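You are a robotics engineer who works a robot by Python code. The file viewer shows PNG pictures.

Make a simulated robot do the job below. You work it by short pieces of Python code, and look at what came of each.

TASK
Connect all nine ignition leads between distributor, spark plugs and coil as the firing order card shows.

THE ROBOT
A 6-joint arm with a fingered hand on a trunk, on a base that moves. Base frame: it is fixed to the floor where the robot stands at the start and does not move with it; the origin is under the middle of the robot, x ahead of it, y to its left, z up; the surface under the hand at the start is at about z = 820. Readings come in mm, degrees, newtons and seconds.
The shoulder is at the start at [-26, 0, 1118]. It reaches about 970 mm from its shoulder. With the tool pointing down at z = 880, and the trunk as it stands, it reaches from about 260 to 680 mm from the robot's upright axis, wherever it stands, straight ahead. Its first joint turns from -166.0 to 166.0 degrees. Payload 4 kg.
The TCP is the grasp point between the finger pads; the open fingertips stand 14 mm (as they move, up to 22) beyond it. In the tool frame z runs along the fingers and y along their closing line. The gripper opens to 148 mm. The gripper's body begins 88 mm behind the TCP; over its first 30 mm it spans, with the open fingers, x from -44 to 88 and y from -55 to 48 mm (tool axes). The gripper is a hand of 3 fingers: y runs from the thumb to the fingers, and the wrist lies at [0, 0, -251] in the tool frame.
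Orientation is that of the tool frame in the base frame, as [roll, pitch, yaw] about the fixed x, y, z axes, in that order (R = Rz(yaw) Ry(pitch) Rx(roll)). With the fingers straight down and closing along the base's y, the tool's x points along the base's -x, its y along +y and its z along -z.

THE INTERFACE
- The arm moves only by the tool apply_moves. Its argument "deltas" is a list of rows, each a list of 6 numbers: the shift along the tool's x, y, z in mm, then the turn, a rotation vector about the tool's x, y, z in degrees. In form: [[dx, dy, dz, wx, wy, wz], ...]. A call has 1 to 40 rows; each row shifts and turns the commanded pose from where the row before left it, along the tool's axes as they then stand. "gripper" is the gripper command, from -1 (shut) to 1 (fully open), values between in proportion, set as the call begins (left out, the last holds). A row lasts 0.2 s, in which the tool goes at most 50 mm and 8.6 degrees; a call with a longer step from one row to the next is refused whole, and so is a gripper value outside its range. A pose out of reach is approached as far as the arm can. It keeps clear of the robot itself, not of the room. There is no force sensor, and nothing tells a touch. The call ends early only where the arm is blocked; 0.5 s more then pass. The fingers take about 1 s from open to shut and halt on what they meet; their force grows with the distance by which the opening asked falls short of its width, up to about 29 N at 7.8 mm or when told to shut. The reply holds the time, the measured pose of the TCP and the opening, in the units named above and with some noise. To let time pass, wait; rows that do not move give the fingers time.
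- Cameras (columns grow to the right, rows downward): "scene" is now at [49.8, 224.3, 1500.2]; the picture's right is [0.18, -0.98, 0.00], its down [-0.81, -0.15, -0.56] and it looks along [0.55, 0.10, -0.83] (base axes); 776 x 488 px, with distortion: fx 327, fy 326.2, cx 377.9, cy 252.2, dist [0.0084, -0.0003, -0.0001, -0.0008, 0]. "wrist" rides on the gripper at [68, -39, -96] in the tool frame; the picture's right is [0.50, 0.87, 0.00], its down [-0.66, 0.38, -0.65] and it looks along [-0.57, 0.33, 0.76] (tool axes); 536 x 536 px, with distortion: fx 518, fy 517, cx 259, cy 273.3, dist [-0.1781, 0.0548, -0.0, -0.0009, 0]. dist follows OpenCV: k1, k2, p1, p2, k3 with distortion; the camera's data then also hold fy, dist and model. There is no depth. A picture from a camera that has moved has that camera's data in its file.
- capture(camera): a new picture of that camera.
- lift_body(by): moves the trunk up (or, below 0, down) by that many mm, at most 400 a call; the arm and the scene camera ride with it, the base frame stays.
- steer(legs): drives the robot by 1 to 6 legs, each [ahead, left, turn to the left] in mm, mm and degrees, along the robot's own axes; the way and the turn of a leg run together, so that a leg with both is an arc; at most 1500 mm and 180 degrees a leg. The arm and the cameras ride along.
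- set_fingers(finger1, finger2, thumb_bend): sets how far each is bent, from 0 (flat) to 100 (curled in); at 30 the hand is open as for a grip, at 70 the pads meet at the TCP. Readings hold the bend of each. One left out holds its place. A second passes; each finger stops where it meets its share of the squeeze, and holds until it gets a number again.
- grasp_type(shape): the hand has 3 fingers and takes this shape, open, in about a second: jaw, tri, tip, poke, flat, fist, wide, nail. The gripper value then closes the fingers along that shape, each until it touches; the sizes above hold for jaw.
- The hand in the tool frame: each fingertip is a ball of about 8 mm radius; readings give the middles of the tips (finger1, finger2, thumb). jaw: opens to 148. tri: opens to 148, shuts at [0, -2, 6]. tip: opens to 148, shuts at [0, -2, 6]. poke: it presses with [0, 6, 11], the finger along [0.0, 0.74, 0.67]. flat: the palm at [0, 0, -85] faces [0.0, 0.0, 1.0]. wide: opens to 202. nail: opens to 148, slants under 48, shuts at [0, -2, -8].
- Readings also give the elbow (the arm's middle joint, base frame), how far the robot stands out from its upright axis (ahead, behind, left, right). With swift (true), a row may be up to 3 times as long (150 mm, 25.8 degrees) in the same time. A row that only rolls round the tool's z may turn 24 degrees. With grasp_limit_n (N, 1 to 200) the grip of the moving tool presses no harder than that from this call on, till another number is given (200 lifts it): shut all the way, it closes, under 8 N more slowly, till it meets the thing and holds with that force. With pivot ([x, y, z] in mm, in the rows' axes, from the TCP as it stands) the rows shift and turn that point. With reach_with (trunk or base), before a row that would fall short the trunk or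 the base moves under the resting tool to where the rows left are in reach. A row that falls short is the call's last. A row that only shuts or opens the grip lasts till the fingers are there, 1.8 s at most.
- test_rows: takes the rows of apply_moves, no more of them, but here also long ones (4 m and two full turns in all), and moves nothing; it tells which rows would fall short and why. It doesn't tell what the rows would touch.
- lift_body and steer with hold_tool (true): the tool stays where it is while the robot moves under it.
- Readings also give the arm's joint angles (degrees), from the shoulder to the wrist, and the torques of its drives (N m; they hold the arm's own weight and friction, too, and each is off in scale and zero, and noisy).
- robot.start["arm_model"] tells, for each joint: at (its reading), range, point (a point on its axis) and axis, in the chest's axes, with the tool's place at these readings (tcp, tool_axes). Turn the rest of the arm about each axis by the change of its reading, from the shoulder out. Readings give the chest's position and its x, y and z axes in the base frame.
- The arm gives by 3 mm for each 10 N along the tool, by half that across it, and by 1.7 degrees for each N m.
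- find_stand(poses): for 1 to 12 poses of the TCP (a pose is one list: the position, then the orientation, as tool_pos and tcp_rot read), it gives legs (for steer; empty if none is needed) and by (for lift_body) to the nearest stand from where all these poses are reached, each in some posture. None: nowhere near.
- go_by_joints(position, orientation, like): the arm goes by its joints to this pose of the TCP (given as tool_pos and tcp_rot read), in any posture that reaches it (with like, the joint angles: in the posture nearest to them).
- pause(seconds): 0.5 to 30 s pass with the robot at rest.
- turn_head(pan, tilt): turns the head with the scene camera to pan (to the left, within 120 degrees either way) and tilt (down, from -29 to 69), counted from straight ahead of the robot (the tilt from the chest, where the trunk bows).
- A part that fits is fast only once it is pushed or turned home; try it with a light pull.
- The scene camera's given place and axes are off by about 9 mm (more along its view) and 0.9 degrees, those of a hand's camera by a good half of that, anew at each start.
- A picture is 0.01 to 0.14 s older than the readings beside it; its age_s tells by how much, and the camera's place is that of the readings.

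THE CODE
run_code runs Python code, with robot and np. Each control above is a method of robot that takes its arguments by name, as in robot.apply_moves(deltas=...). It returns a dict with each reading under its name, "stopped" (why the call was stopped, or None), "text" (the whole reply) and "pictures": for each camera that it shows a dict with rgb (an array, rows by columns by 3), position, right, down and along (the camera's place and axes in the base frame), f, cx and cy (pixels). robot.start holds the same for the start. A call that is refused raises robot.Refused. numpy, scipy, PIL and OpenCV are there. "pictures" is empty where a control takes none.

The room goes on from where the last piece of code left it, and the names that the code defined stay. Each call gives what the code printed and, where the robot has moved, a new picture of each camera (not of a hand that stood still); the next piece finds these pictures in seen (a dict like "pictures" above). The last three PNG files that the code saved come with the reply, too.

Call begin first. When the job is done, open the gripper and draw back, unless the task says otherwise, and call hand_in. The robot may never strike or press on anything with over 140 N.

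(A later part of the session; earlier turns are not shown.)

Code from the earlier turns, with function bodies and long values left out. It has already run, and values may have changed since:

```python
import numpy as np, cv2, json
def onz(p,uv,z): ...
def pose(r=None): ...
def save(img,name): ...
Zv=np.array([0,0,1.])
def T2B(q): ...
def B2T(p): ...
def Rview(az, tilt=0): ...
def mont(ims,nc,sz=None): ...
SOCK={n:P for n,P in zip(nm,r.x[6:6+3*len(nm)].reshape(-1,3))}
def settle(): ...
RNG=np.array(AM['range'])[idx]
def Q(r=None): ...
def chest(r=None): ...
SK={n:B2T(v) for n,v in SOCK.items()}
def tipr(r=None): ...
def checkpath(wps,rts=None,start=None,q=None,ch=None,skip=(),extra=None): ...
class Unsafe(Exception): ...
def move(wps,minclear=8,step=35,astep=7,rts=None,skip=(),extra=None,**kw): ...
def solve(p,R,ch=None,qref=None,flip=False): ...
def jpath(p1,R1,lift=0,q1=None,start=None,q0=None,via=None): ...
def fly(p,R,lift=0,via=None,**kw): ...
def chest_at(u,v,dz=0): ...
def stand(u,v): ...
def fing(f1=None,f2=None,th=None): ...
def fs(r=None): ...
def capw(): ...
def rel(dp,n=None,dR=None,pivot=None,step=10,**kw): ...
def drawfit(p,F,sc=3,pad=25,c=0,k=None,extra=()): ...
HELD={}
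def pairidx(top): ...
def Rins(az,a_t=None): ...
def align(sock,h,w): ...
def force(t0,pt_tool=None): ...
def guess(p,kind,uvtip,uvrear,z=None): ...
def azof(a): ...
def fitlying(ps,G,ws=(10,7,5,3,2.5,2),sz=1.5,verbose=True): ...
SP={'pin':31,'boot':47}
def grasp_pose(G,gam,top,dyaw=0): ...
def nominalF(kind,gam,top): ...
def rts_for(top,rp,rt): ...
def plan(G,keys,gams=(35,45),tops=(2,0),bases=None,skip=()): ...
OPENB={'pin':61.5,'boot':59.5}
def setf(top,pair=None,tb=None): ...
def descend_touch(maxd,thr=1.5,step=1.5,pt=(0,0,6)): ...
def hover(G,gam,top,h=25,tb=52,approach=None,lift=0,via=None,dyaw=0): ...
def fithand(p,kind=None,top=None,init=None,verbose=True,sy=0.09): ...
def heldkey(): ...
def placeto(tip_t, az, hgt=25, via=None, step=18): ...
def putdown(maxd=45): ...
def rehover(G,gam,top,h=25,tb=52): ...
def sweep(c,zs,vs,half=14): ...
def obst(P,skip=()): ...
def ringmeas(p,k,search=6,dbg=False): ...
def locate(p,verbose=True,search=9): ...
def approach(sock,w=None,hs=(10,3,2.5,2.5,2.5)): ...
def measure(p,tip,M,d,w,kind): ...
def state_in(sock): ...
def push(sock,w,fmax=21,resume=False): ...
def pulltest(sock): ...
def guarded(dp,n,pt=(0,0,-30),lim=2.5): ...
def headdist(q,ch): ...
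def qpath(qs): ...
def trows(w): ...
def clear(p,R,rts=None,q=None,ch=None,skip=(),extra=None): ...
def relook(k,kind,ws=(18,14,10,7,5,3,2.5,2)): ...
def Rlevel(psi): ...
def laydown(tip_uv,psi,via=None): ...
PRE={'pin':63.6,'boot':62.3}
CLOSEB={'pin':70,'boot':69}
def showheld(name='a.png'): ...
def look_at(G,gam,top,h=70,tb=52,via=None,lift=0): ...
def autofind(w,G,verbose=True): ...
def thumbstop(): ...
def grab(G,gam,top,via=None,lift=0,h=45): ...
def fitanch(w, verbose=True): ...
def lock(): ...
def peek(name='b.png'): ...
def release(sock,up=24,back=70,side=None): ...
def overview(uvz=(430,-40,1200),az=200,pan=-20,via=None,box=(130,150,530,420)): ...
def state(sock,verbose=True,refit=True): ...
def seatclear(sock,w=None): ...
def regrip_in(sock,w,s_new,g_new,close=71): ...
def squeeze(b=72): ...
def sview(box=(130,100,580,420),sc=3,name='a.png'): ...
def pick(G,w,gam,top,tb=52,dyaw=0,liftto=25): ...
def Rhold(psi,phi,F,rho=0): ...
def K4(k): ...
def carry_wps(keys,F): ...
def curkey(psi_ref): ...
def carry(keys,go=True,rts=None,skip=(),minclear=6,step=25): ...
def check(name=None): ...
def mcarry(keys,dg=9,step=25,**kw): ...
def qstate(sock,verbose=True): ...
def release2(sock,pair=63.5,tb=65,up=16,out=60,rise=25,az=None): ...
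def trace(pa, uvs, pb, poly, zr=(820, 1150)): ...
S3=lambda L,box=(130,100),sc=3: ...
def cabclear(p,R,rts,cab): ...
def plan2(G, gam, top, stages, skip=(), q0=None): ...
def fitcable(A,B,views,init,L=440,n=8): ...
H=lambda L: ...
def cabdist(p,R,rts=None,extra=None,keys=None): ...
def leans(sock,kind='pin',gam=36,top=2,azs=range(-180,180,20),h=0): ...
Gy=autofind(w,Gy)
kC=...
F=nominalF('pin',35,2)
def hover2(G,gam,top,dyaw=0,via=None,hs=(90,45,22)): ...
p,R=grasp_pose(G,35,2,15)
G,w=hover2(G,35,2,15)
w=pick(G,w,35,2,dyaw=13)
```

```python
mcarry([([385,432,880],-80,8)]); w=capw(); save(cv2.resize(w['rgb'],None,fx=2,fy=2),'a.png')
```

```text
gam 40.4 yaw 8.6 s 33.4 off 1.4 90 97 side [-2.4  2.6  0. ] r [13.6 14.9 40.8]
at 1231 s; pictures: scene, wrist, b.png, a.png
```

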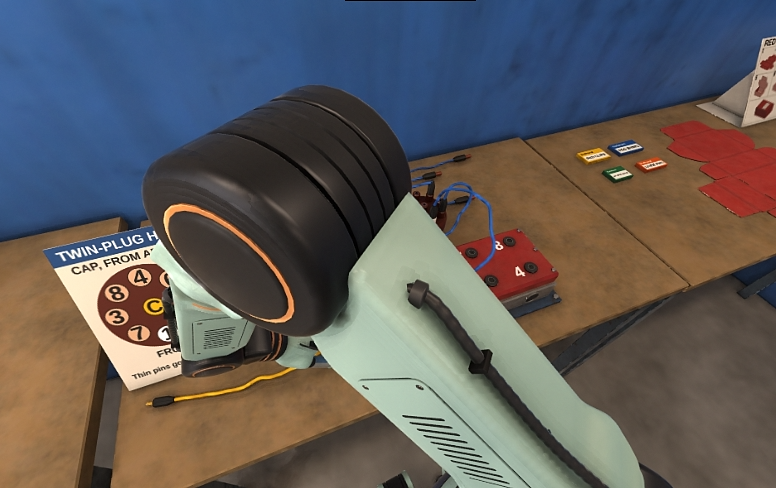

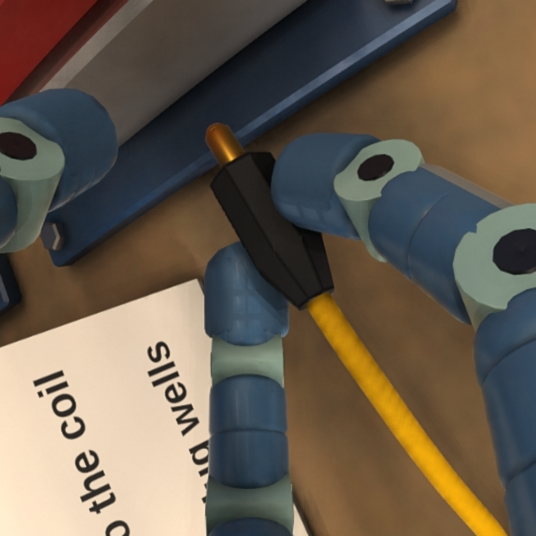

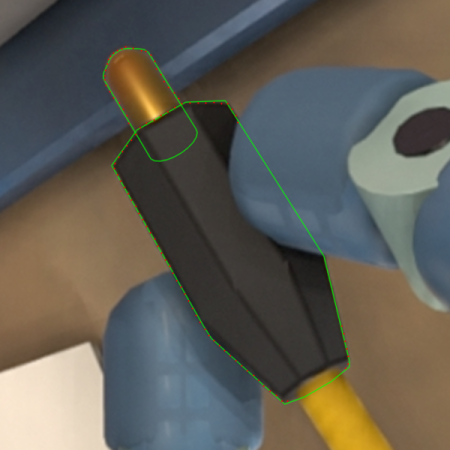

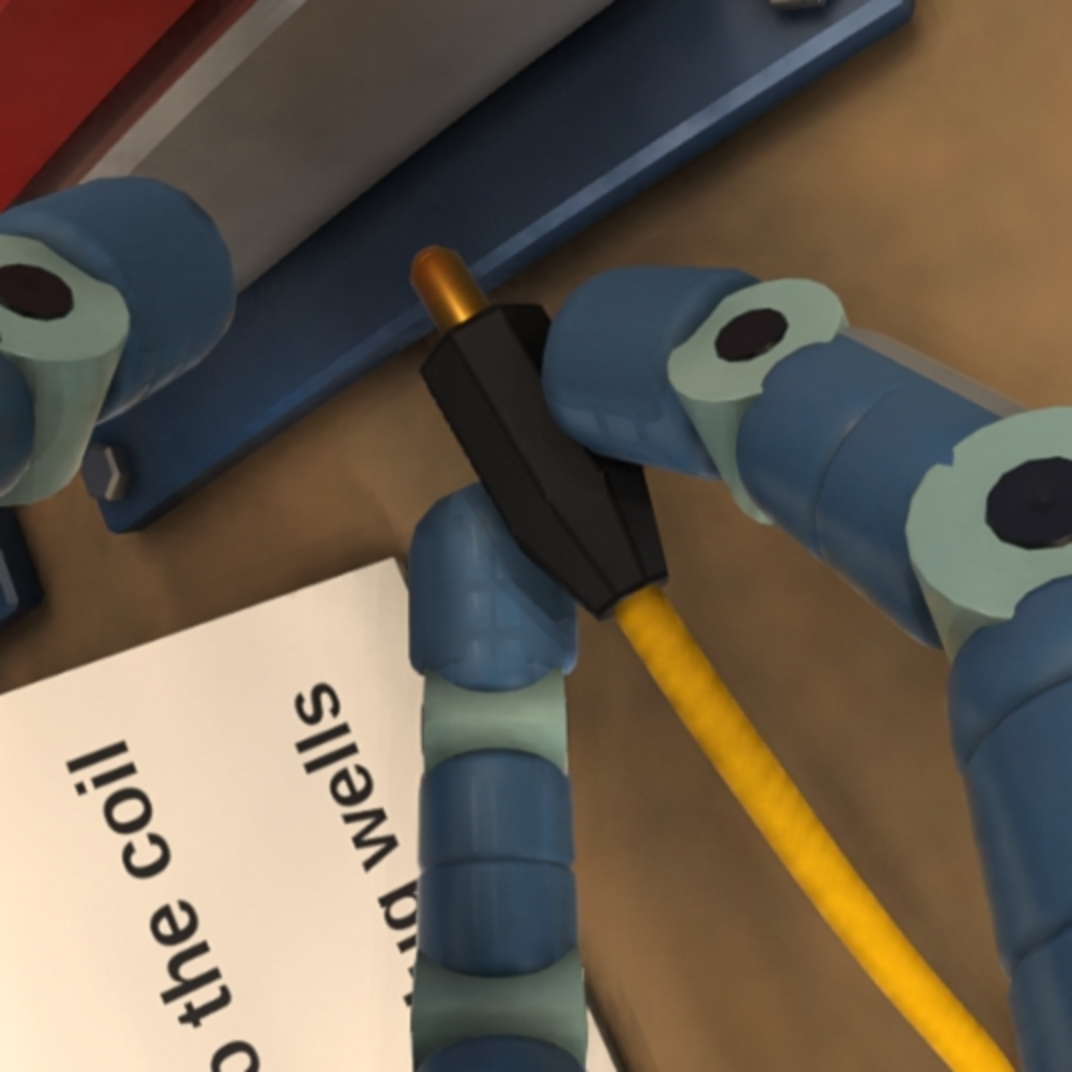

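```python
mcarry([([340,440,870],-95,0),([290,430,865],-104,0),([272,375,860],-102,0)],dg=25); k=heldkey(); print(k); putdown(); HELD.pop('F'); Gr,w=relook(k,'pin'); rel(Zv*120+T2B([0,60,0]),step=25); sview((0,150,450,488))
```

```text
gam 40.8 yaw 7.7 s 32.5 off 1.2 84 93 side [-3.7  2.6  0. ] r [13.6 14.9 40.8]
  gam 39.2 yaw 6.7 s 33.8 off 0.9 86 93 side [-1.7  2.6  0. ] r [14.  14.9 40.8]
  gam 39.3 yaw 6.4 s 33.6 off 0.8 86 95 side [-1.7  2.6  0. ] r [14.  14.9 40.8]
(array([271.9 , 374.32, 861.65]), -101.66719107665877, 0.11357838681185545)
put down 9.0 [0.43 0.87 3.04]
pin tip [269.79 374.01 826.28] az -103.8 pitch -2.6 roll 3 n 86 81 rms 0.37
at 1250 s; pictures: scene, wrist, b.png, a.png
```

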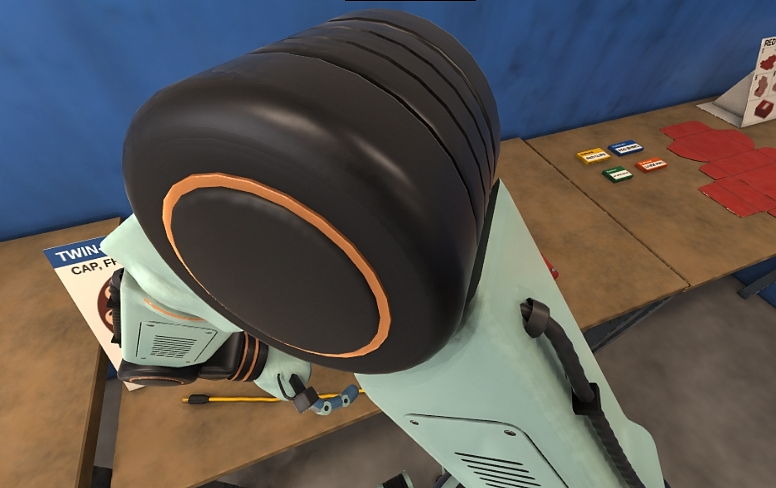

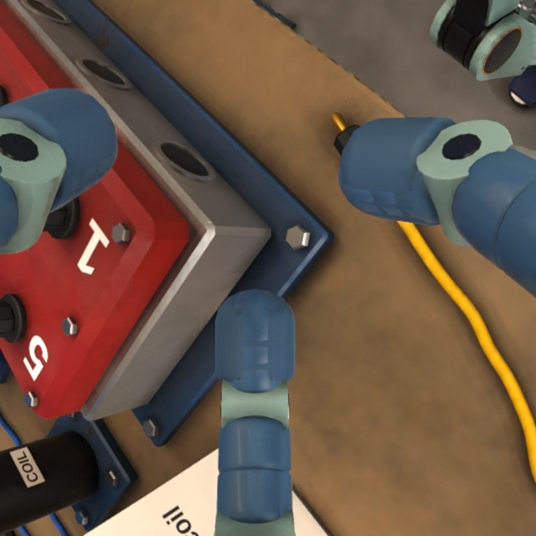

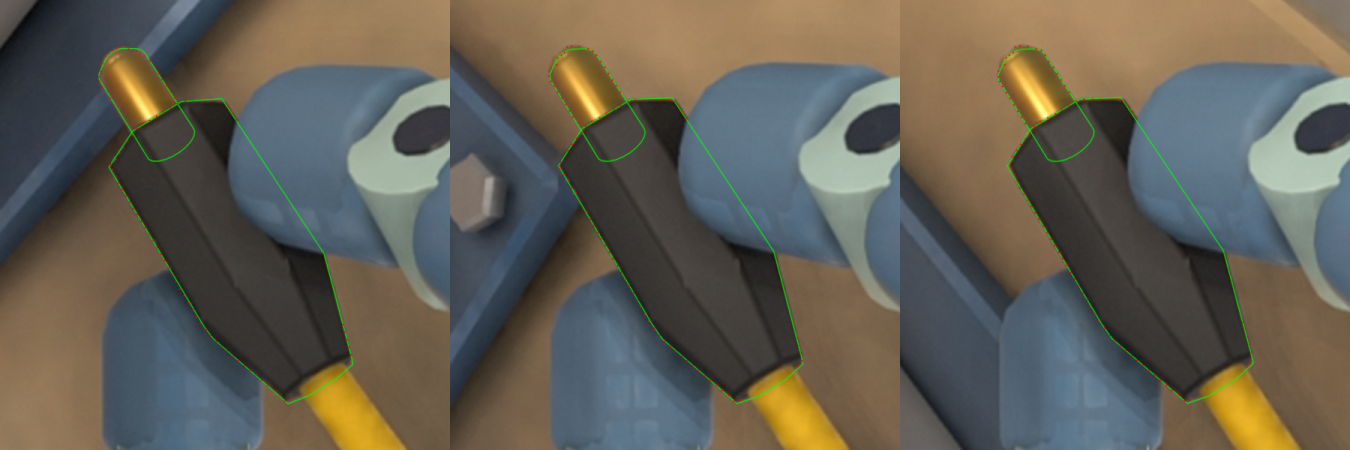

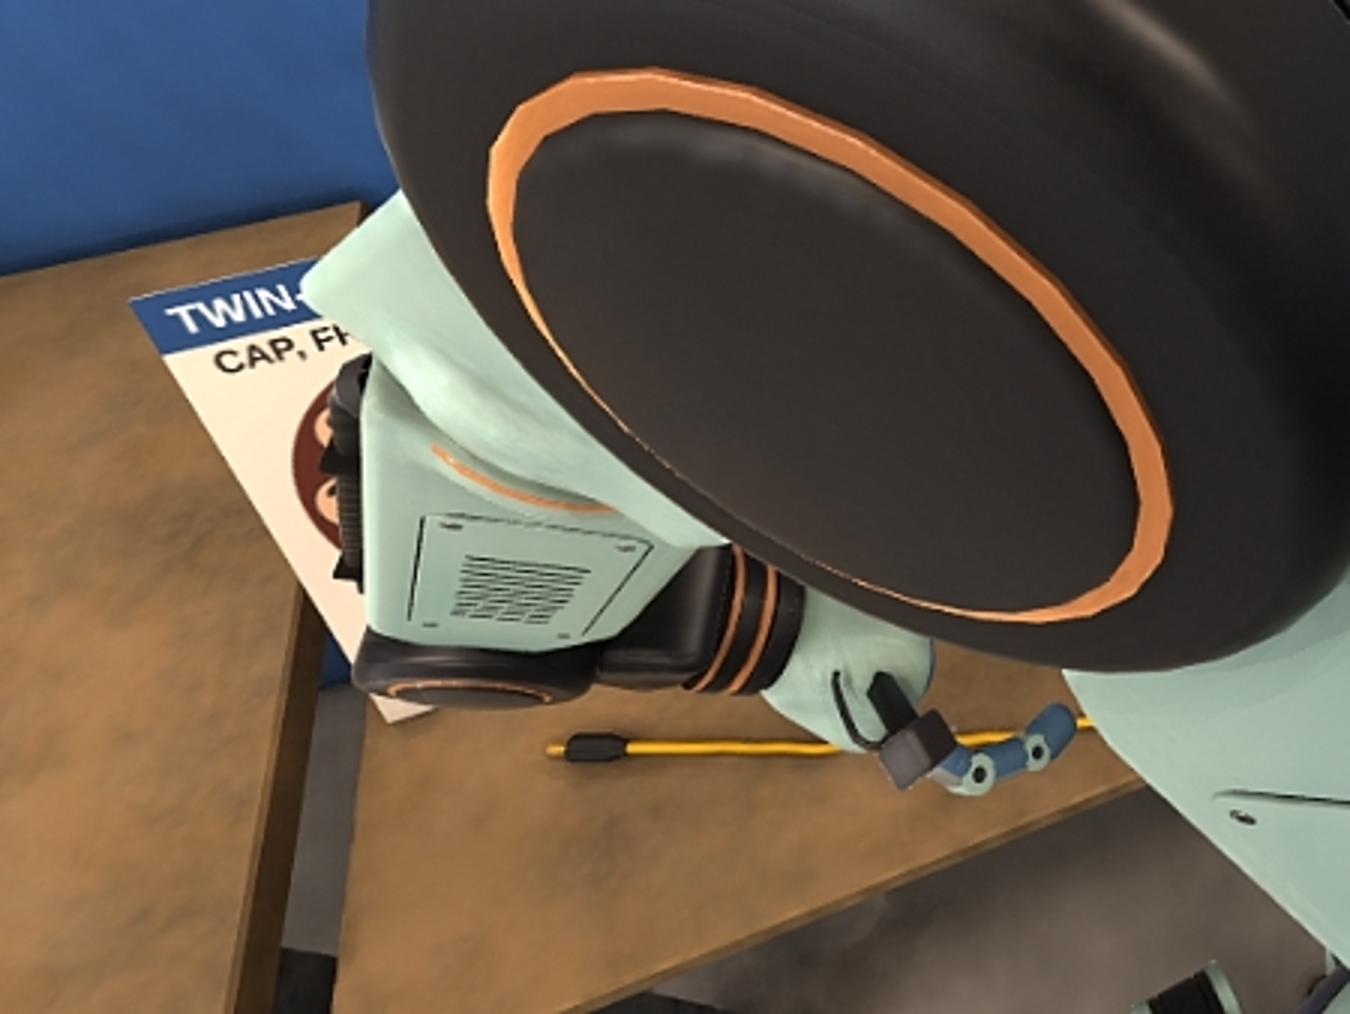

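```python
print(Q(),headdist(Q(),chest())-150); p,R=pose()
w_=jpath(T2B([330,330,1110]),Rview(180,0)); print(checkpath(w_)); move(w_,minclear=min(5,headdist(Q(),chest())-153)); stand(-20,600); settle()
s_=sview((100,150,550,488)); print(Q(),B2T(pose()[0]))
```

```text
[-48.7  26.7 114.8 -26.7  82.2 -21.9] 29.164783340148716
{'ok': True, 'qm': 21.0, 'clear': (24.2, 'head', -1), 'q': array([ -1.59, -15.41, 126.  ,  -0.25,  61.38, -58.24]), 'dq': np.float64(3.3)}
base (array([-24.87, 608.13]), 0.0) None
[ -1.9 -15.6 126.   -0.7  61.8 -57.7] [ 259.8   611.33 1112.3 ]
at 1257 s; pictures: scene, wrist, a.png
```

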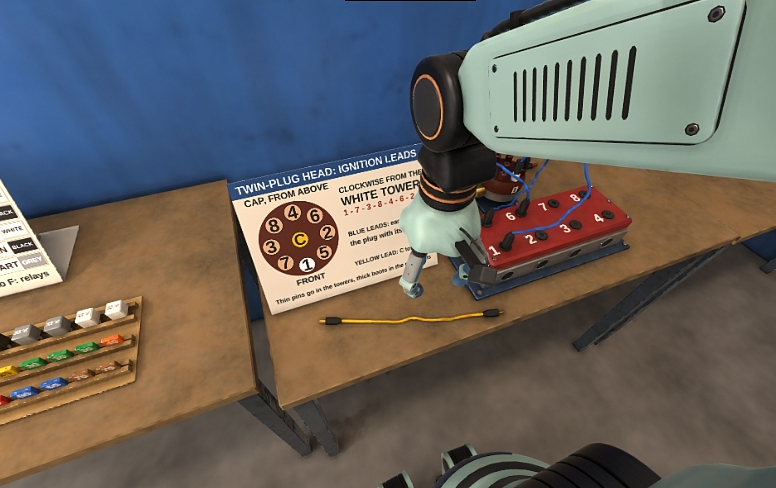

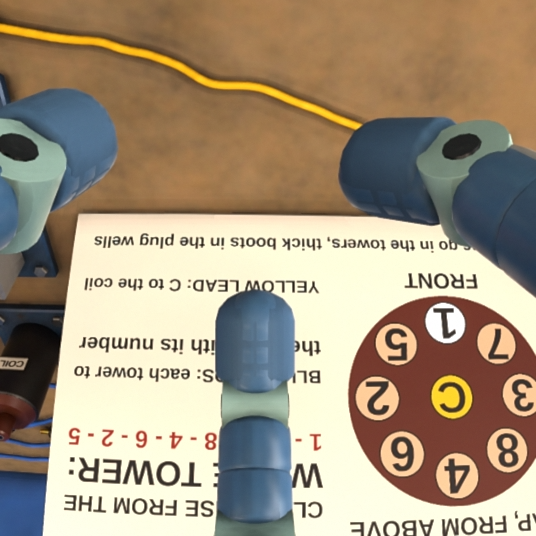

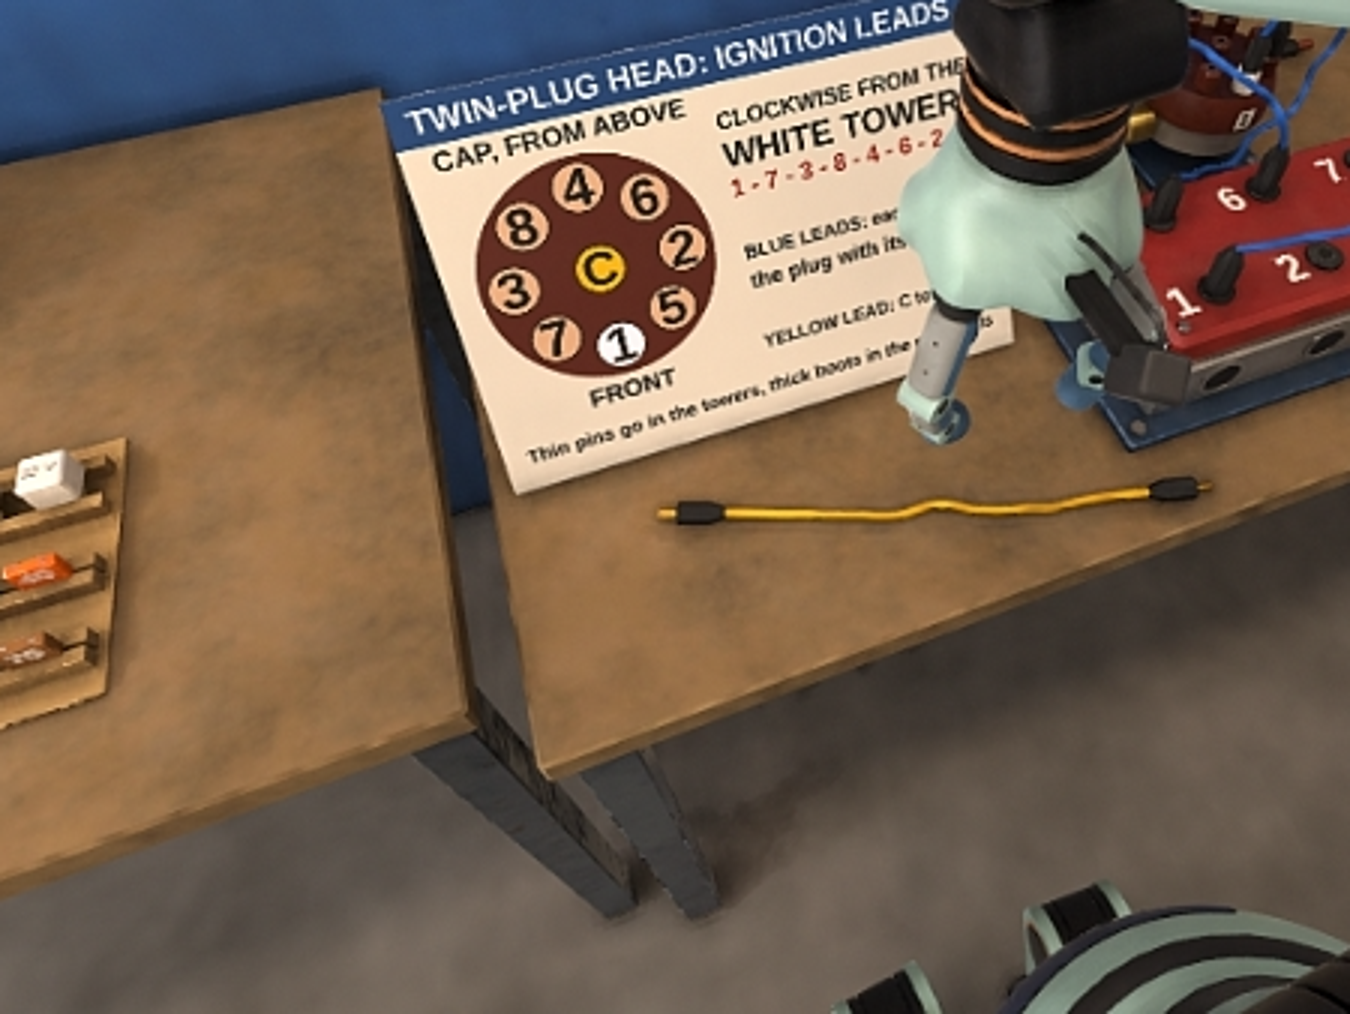

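```python
print(RNG)
G=guess(s_,'pin',(100+657/3,150+514/3),(100+726/3,150+514/3)); print(B2T(G['tip']),azof(G['a']),G['L'])
kA=[([390,770,980],70,5),([425,670,1120],45,25)]
kB=[([490,500,1130],-20,40),([545,425,1100],-60,55),([600,378,1050],-90,80),([607,370,1010],-95,90),(SK['coil']+[0,0,18],-95,90)]
for b in [((-25,608),(25,480)),((-25,608),(45,480))]: plan2(G,35,0,[(b[0],kA),(b[1],kB)])
for top in (0,):
  F=nominalF('pin',35,top)
  for az in range(-120,-30,10):
    R=Rins(az,F['a']); p=SOCK['coil']-Zv*14.8-R@F['tip']; rts=rts_for(top,15,30); print(az,clear(p,R,rts,skip=('coil',)),cabdist(p,R,rts),solve(p,R,chest_at(45,480)))
```

```text
[[-164.  164.]
 [ -84.  118.]
 [   2.  147.]
 [-164.  164.]
 [-115.  115.]
 [-172.  172.]]
[394.29 777.07 826.4 ] 69.12741349049338 51.574092518815796
gam 35 top 0 pick [   8.   42.  128.  102.   56. -117.] (33.5, 'card', 10)
    (-25, 608) from [396. 781. 828.] True 15.3 (41.6, 'card', 12) dq 5.1 [  7.  -7. 117.  34.  48. -12.]
    (25, 480) from [ 475.  542. 1120.] True 28.5 (32.4, 'coil', 0) dq 4.9 [ 24.  44.  62.  36.  82. 120.]
gam 35 top 0 pick [   8.   42.  128.  102.   56. -117.] (33.5, 'card', 10)
    (-25, 608) from [396. 781. 828.] True 15.3 (41.6, 'card', 12) dq 5.1 [  7.  -7. 117.  34.  48. -12.]
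    (45, 480) from [ 495.  542. 1120.] True 29.1 (32.4, 'coil', 0) dq 4.9 [ 25.  41.  69.  37.  80. 117.]
-120 (8.7, 'coilb', 0) {6: (-3, 27), 5: (79, 41), 1: (61, 41)} [array([ 25.9 ,  33.67,  89.  ,  47.34,  57.6 , 125.4 ])]
-110 (8.7, 'coilb', 0) {6: (4, 27), 5: (92, 41), 1: (75, 40)} [array([ 25.87,  37.31,  81.89,  43.08,  65.16, 121.44])]
-100 (8.7, 'coilb', 0) {6: (7, 13), 5: (105, 4), 1: (80, 40)} [array([ 25.4 ,  41.18,  74.2 ,  39.08,  72.71, 117.39])]
-90 (8.7, 'coilb', 0) {6: (1, 13), 5: (110, 12), 1: (86, 26)} [array([ 24.56,  45.3 ,  65.92,  35.3 ,  80.27, 113.21])]
-80 (8.7, 'coilb', 0) {6: (-2, 13), 5: (112, 12), 1: (91, 26)} [array([ 23.4 ,  49.7 ,  56.97,  31.7 ,  87.92, 108.82])]
-70 (8.7, 'coilb', 0) {6: (-7, 12), 5: (115, 12), 1: (100, 27)} [array([ 21.99,  54.56,  47.01,  28.22,  95.83, 104.24])]
-60 (8.7, 'coilb', 0) {6: (-13, 12), 5: (120, 12), 1: (109, 27)} [array([ 20.36,  60.31,  35.12,  24.87, 104.43,  99.53])]
-50 (8.7, 'coilb', 0) {6: (-10, 12), 5: (124, 10), 1: (120, 27)} []
-40 (8.7, 'coilb', 0) {6: (-7, 12), 5: (127, 10), 1: (133, 28)} []
at 1257 s; pictures: none, as the robot has not moved
```

```python
G,w=hover2(G,35,0,hs=(100,45,22)); w=pick(G,w,35,0); showheld('b.png'); print(heldkey())
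```

```text
pin tip [394.67 775.97 826.83] az 69.1 pitch -0.9 roll 1 n 70 63 rms 0.46
pin tip [395.34 775.45 825.72] az 69.1 pitch -0.5 roll -2 n 91 82 rms 0.43
pin tip [395.8  775.89 827.44] az 69.3 pitch -0.3 roll -2 n 100 96 rms 0.33
(34.4, 'card', 10)
pre [21.26 20.7 ] touch after 3.0 [1.06 0.86 1.3 ] [20.47 21.4 ]
in hand: tip [ 7.39 13.88 27.22] gam 33.7 yaw -11.1 s 30.7 off [0.28 4.04] n 21 15 rms 0.90
bend [52.0, 64.0, 91.0] r [ 40.93  16.04 -12.1 ] z [ 5.6  9.9 -6.5] side [-0.31  7.41  0.3 ] gap 23.7
(array([401.92, 772.45, 860.91]), 81.08405601602156, 1.2763879571088665)
at 1281 s; pictures: scene, wrist, a.png, b.png
```

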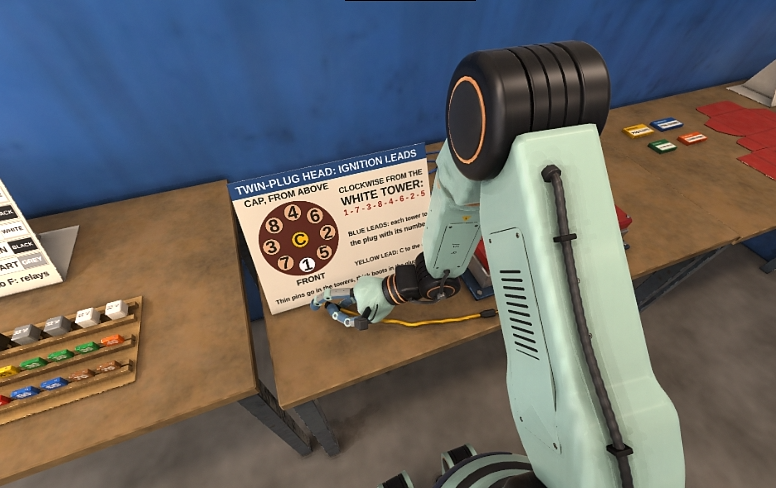

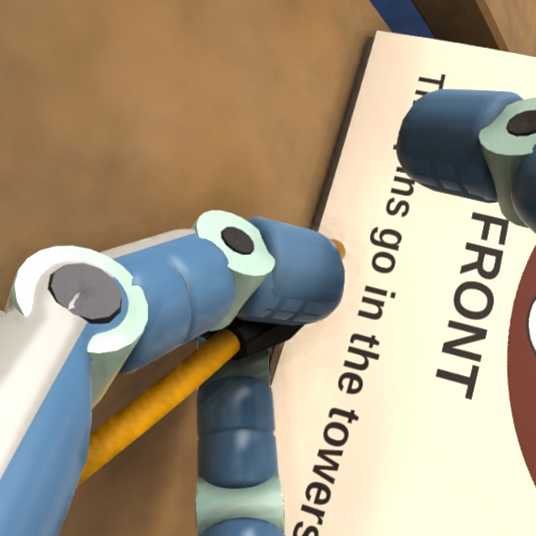

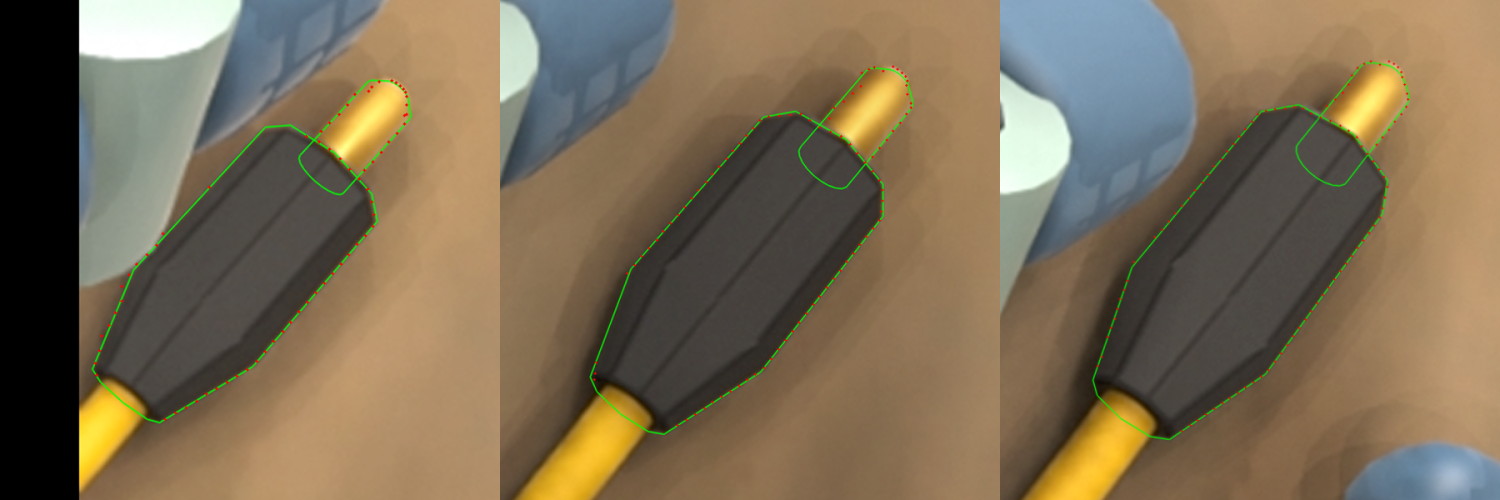

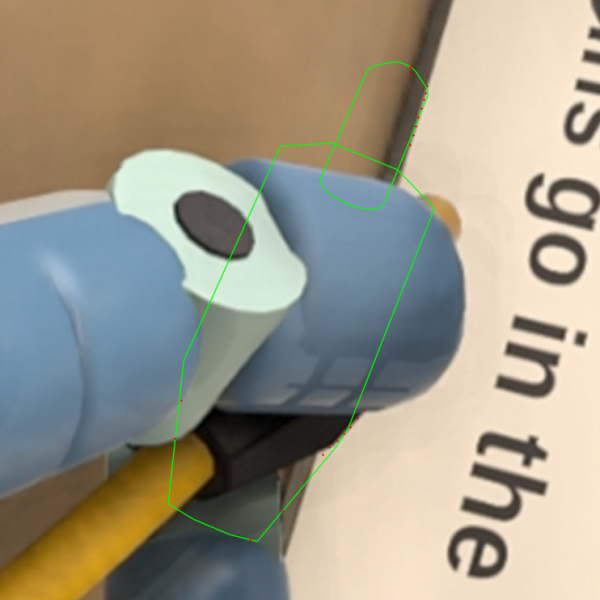

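```python
rel([0,0,-22],step=8); settle(); fs(); fing(52,59,59); fing(52,58,58); rel([0,0,25],step=8); settle(); HELD.pop('F',None); fs(); w=capw(); G=autofind(w,G); save(drawfit(w,G,k=0),'a.png')
```

```text
bend [52.0, 64.0, 91.0] r [ 40.93  16.74 -13.2 ] z [ 5.6  8.7 -7. ] side [-0.31  6.2   0.2 ] gap 23.8
bend [52.0, 57.0, 52.0] r [40.93 31.37 50.5 ] z [5.6 5.9 8.9] side [-0.31  1.26  0.3 ] gap 64.7
pin tip [401.22 777.38 826.2 ] az 59.9 pitch -0.1 roll -1 n 89 83 rms 0.41
at 1286 s; pictures: scene, wrist, a.png
```

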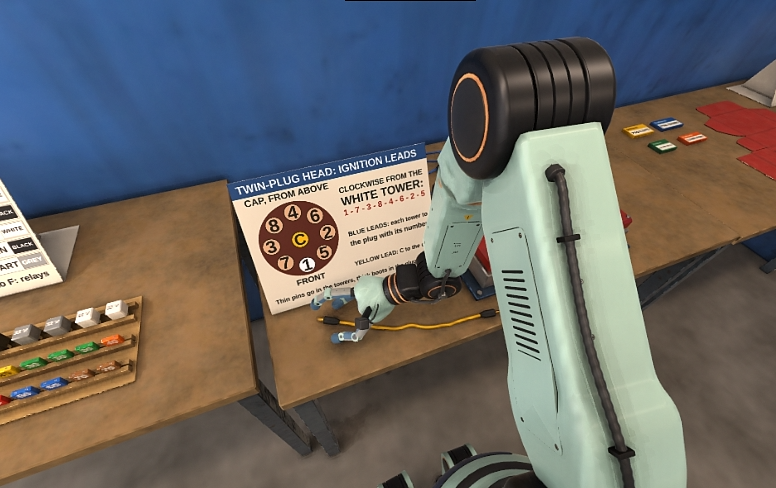

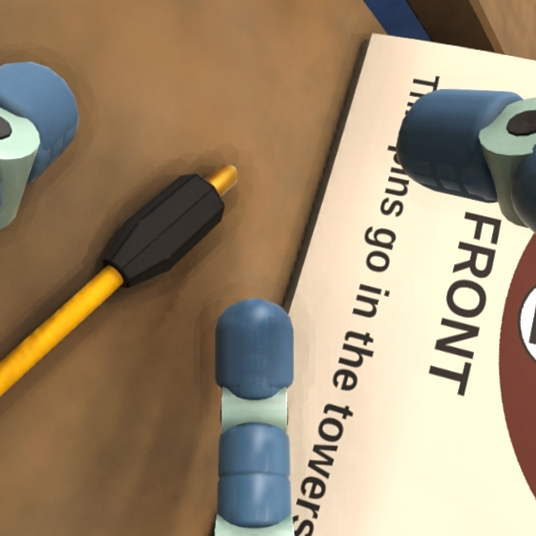

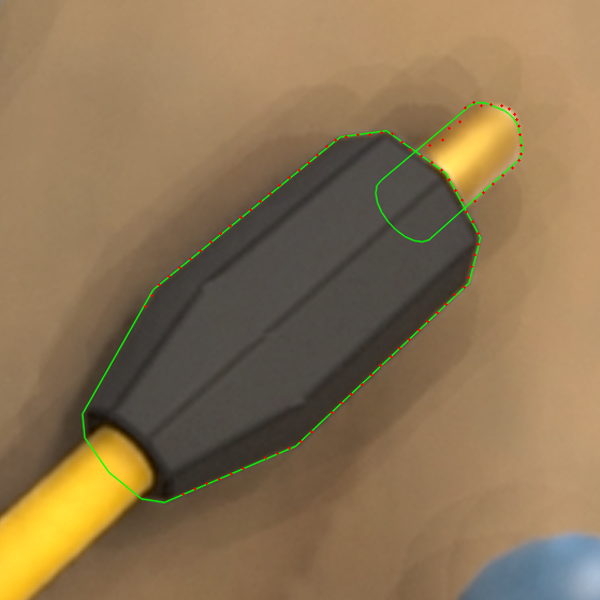

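```python
kA=[([390,760,980],70,5),([365,670,1130],80,20),([345,580,1205],100,30),([340,560,1215],150,38),([340,545,1215],210,38),([350,520,1205],260,35)]
kB=[([490,440,1130],265,45),([560,400,1090],265,60),([600,375,1050],262,80),([607,370,1010],258,90),(SK['coil']+[0,0,18],258,90)]
for dz in (0,100):
  for b in [((-25,608,dz),(25,560,dz)),((-25,560,dz),(45,500,dz))]: plan2(G,42,2,[(b[0],kA),(b[1],kB)])
```

```text
gam 42 top 2 pick [  2.  38. 133. 116.  48.   2.] (35.4, 'card', 1)
    (-25, 608, 0) from [403. 781. 828.] True 12.2 (45.0, 'card', 1) dq 3.5 [  1.  -4.  94. -13.  84. -79.]
    (25, 560, 0) from [ 400.  472. 1205.] True 22.3 (29.1, 'coil', 16) dq 3.1 [  33.   51.   53.   43.   88. -120.]
gam 42 top 2 pick [ -5.  38. 133. 125.  46.   1.] (35.4, 'card', 1)
    (-25, 560, 0) from [403. 781. 828.] True 12.5 (45.0, 'card', 1) dq 3.9 [ -7.  -4.  93. -13.  86. -72.]
    (45, 500, 0) from [ 420.  460. 1205.] True 30.2 (29.1, 'coil', 16) dq 3.3 [  30.   42.   71.   44.   80. -124.]
gam 42 top 2 pick [  2.  55. 125. 123.  52.  -9.] (35.4, 'card', 1)
    (-25, 608, 100) from [403. 781. 828.] True 16.2 (45.0, 'card', 1) dq 3.5 [  1.  -1. 107. -14.  69. -76.]
    (25, 560, 100) from [ 400.  472. 1205.] True 31.5 (29.1, 'coil', 16) dq 3.2 [  33.   59.   55.   44.   81. -127.]
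gam 42 top 2 pick [ -5.  55. 125. 131.  52.  -8.] (35.4, 'card', 1)
    (-25, 560, 100) from [403. 781. 828.] True 16.0 (45.0, 'card', 1) dq 3.9 [ -6.  -1. 107. -14.  70. -68.]
    (45, 500, 100) from [ 420.  460. 1205.] True 40.0 (29.1, 'coil', 16) dq 3.4 [  29.   50.   73.   46.   73. -131.]
at 1286 s; pictures: none, as the robot has not moved
```

```python
def pick(G,w,gam,top,tb=52,dyaw=0,liftto=25):
    kind=G['kind']; p,R=grasp_pose(G,gam,top,dyaw); setf(top,OPENB[kind],None)
    dR=R@w['cR'].T; d=p-w['cp']; c=checkpath([(pose()[0]+d,R)],skip=('table','engine') if G['z']>900 else ('table',)); print(c['clear']); assert c['clear'][0]>-1,c
    h0=6.5
    rel(d+Zv*max(h0,-d[2]-6),dR=dR); rel(Zv*(h0-max(h0,-d[2]-6)),step=5); settle()
    v=[PRE[kind]]*3; v[top]=None; fing(*v); rel([0,0,-1]); settle(); r0=tipr()[pairidx(top)]
    dd,Fo,t0=descend_touch(14,thr=1.7,step=1.0); print('pre',r0,'touch after',dd,Fo,tipr()[pairidx(top)])
    if dd is None: raise Unsafe('no touch')
    rel([0,0,float(min(1,(Fo[2]-1)/2.2))]); settle()
    v=[CLOSEB[kind]]*3; v[top]=None; fing(*v); settle()
    HELD.clear(); HELD.update(kind=kind,top=top,s=SP[kind]+1,g=gam-2)
    rel([0,0,6],n=3); v=[72 if kind=='pin' else 70.5]*3; v[top]=None; fing(*v); rel([0,0,liftto-6],step=8); settle()
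    w=capw(); HELD['F']=fithand(w); fs(); return w
rel([0,0,70],step=20); G,w=hover2(G,42,2,hs=(100,45,22)); w=pick(G,w,42,2); showheld('b.png'); print(heldkey())
```

```text
pin tip [401.92 777.51 825.74] az 60.9 pitch -2.1 roll -2 n 48 46 rms 0.29
pin tip [400.86 777.74 825.7 ] az 60.8 pitch -1.0 roll 4 n 69 66 rms 0.33
pin tip [401.73 779.09 826.02] az 60.3 pitch -0.0 roll 1 n 73 71 rms 0.30
(35.0, 'card', 1)
pre [21.34 19.76] touch after 6.0 [1.21 0.74 2.66] [20.2  20.71]
in hand: tip [ -0.37 -18.21  32.13] gam 45.0 yaw -0.4 s 32.9 off [0.34 2.24] n 85 82 rms 0.34
bend [67.0, 66.0, 52.0] r [12.49 14.96 42.4 ] z [6.7 7.9 5.9] side [-4.56  3.09 -0.1 ] gap 31.6
(array([406.38, 783.88, 856.7 ]), 60.859447312114504, -3.139315134453849)
at 1316 s; pictures: scene, wrist, a.png, b.png
```

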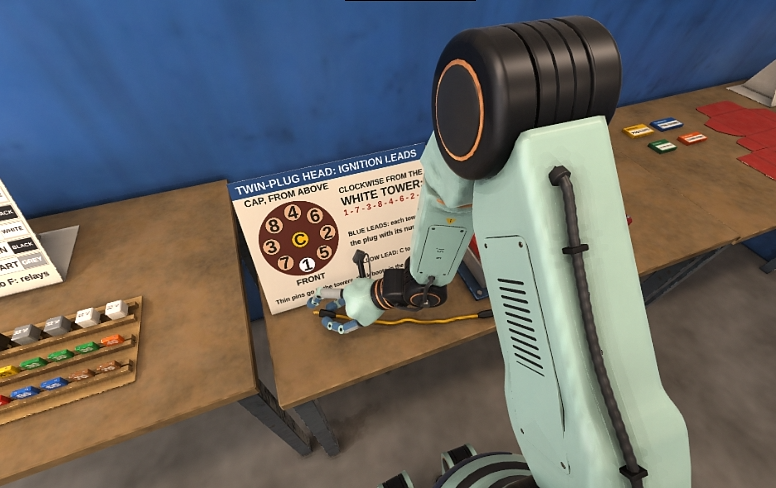

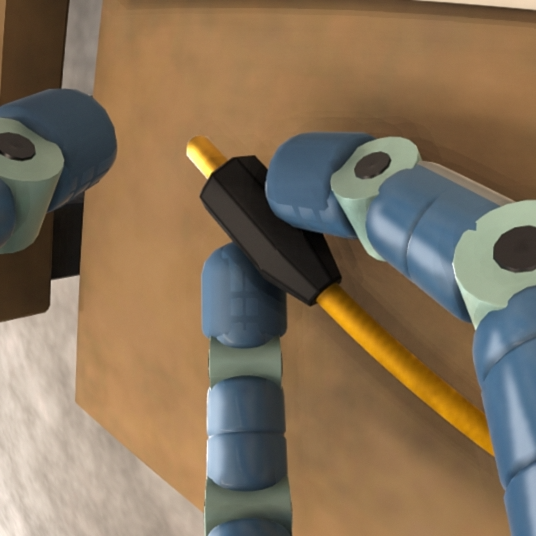

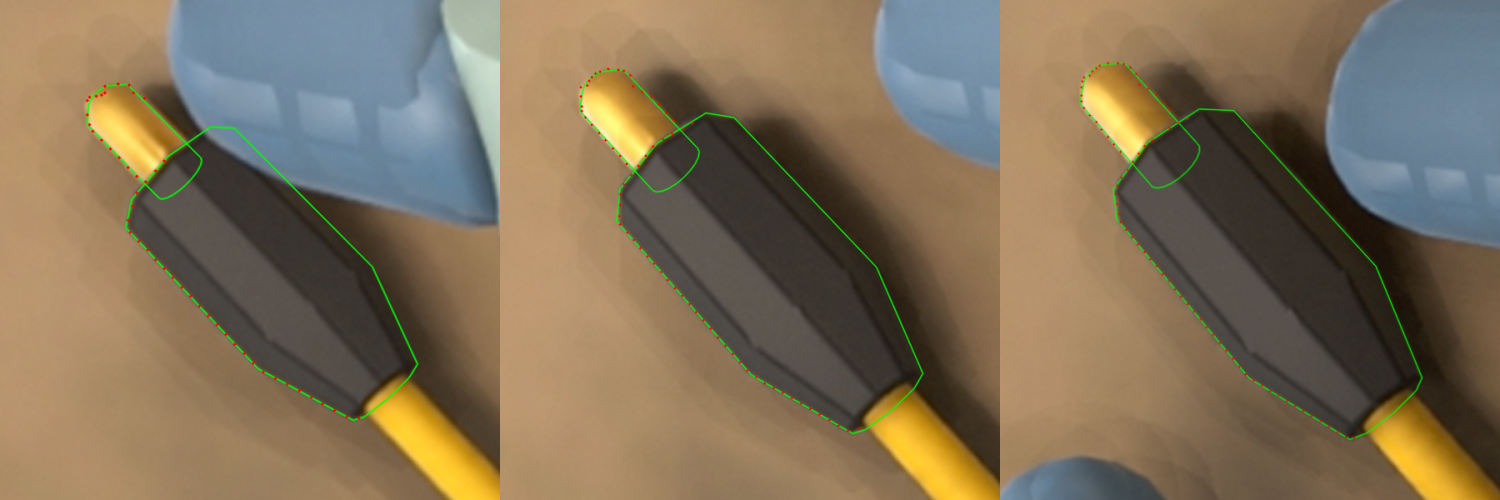

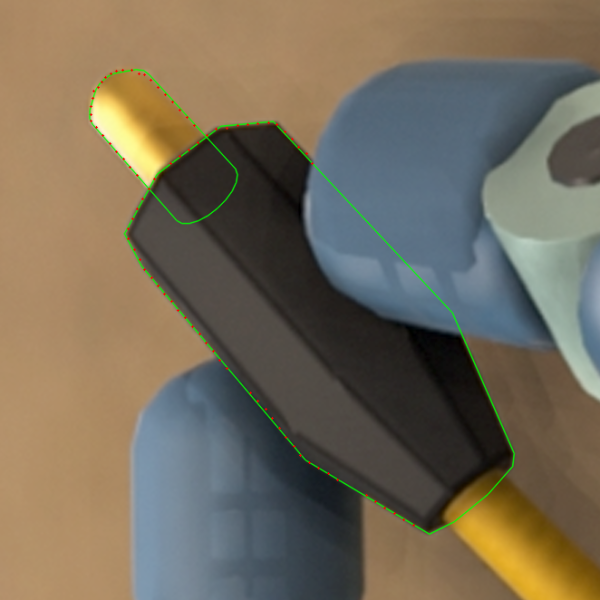

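```python
mcarry([([400,775,905],66,0)]); w=capw(); save(cv2.resize(w['rgb'],None,fx=2,fy=2),'a.png'); sview((250,230,560,400),4,'c.png')
```

```text
gam 47.4 yaw 0.0 s 33.1 off 2.5 91 93 side [-4.6  3.1 -0.1] r [12.5 15.  42.4]
at 1317 s; pictures: scene, wrist, b.png, a.png, c.png
```

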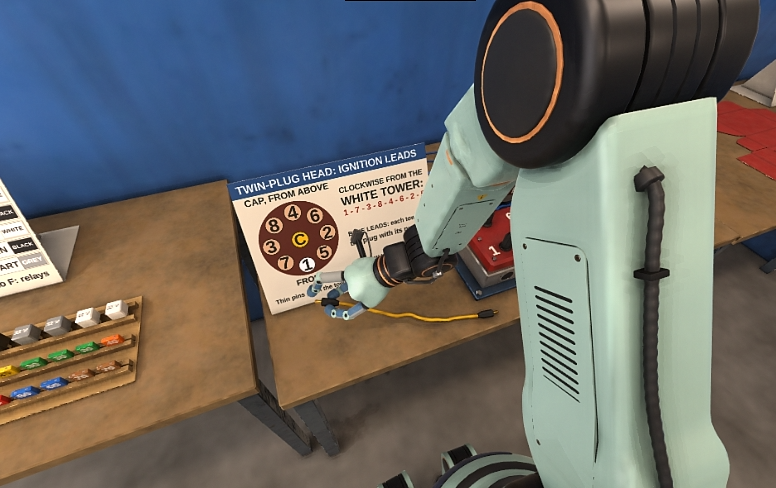

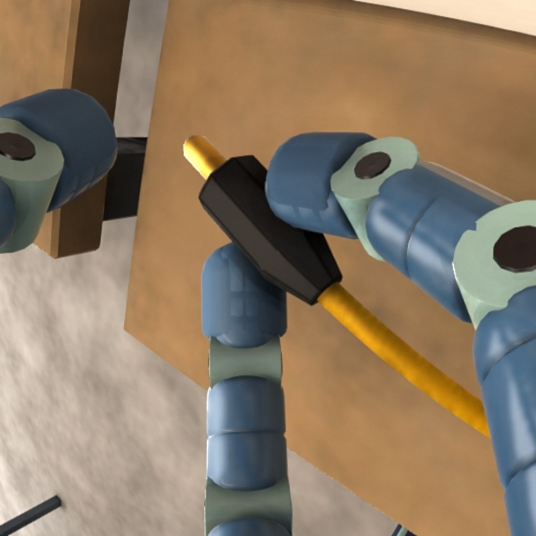

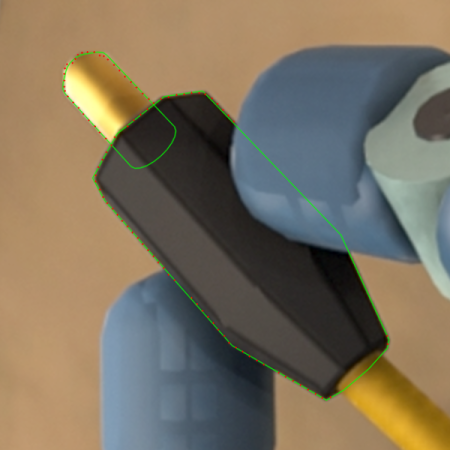

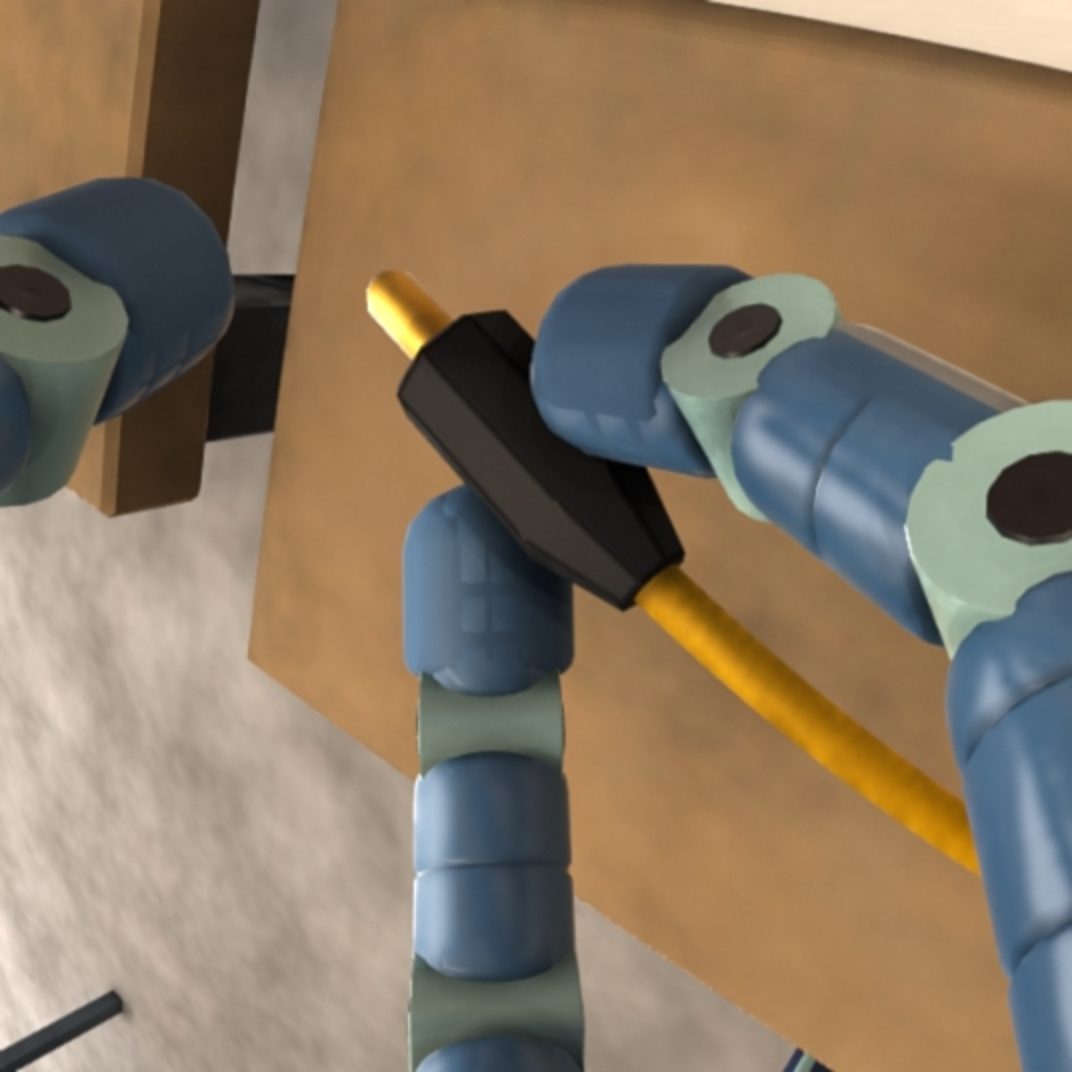

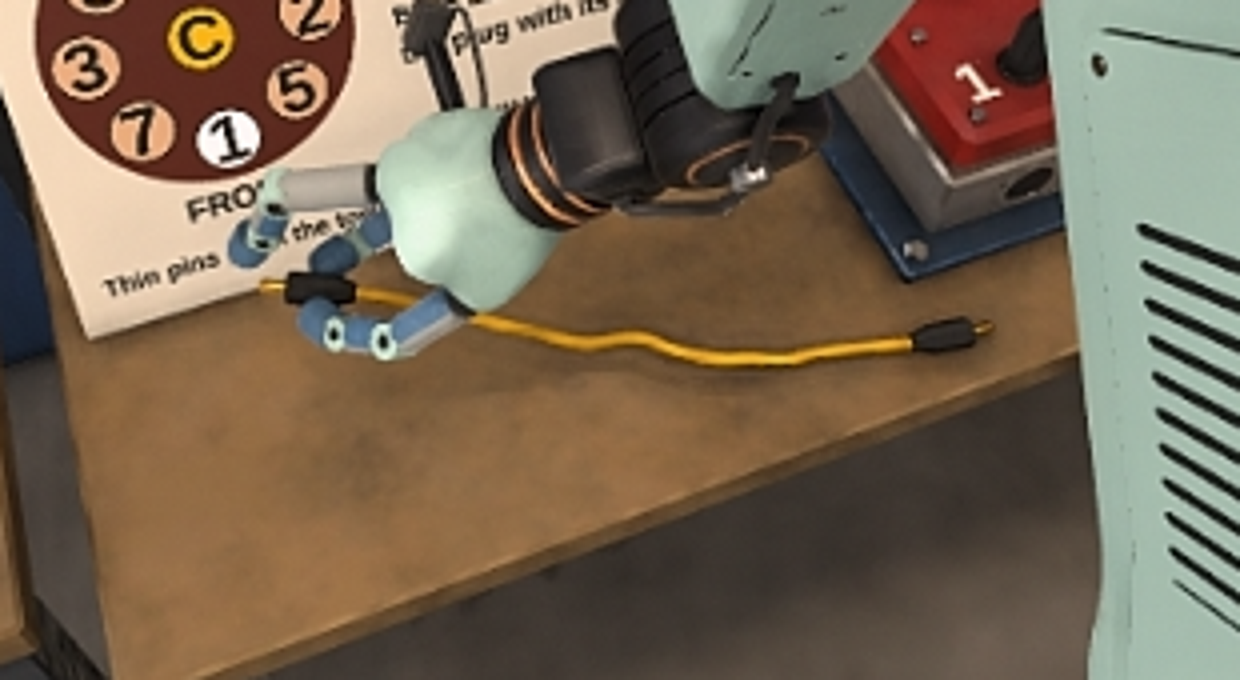

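```python
mcarry([([380,778,880],102,-5)]); w=capw(); save(cv2.resize(w['rgb'],None,fx=2,fy=2),'a.png'); sview((250,230,560,400),4,'c.png')
```

```text
gam 48.6 yaw 1.5 s 33.6 off 1.7 87 94 side [-2.8  3.1 -0.1] r [13.6 15.  42.4]
at 1319 s; pictures: scene, wrist, b.png, a.png, c.png
```

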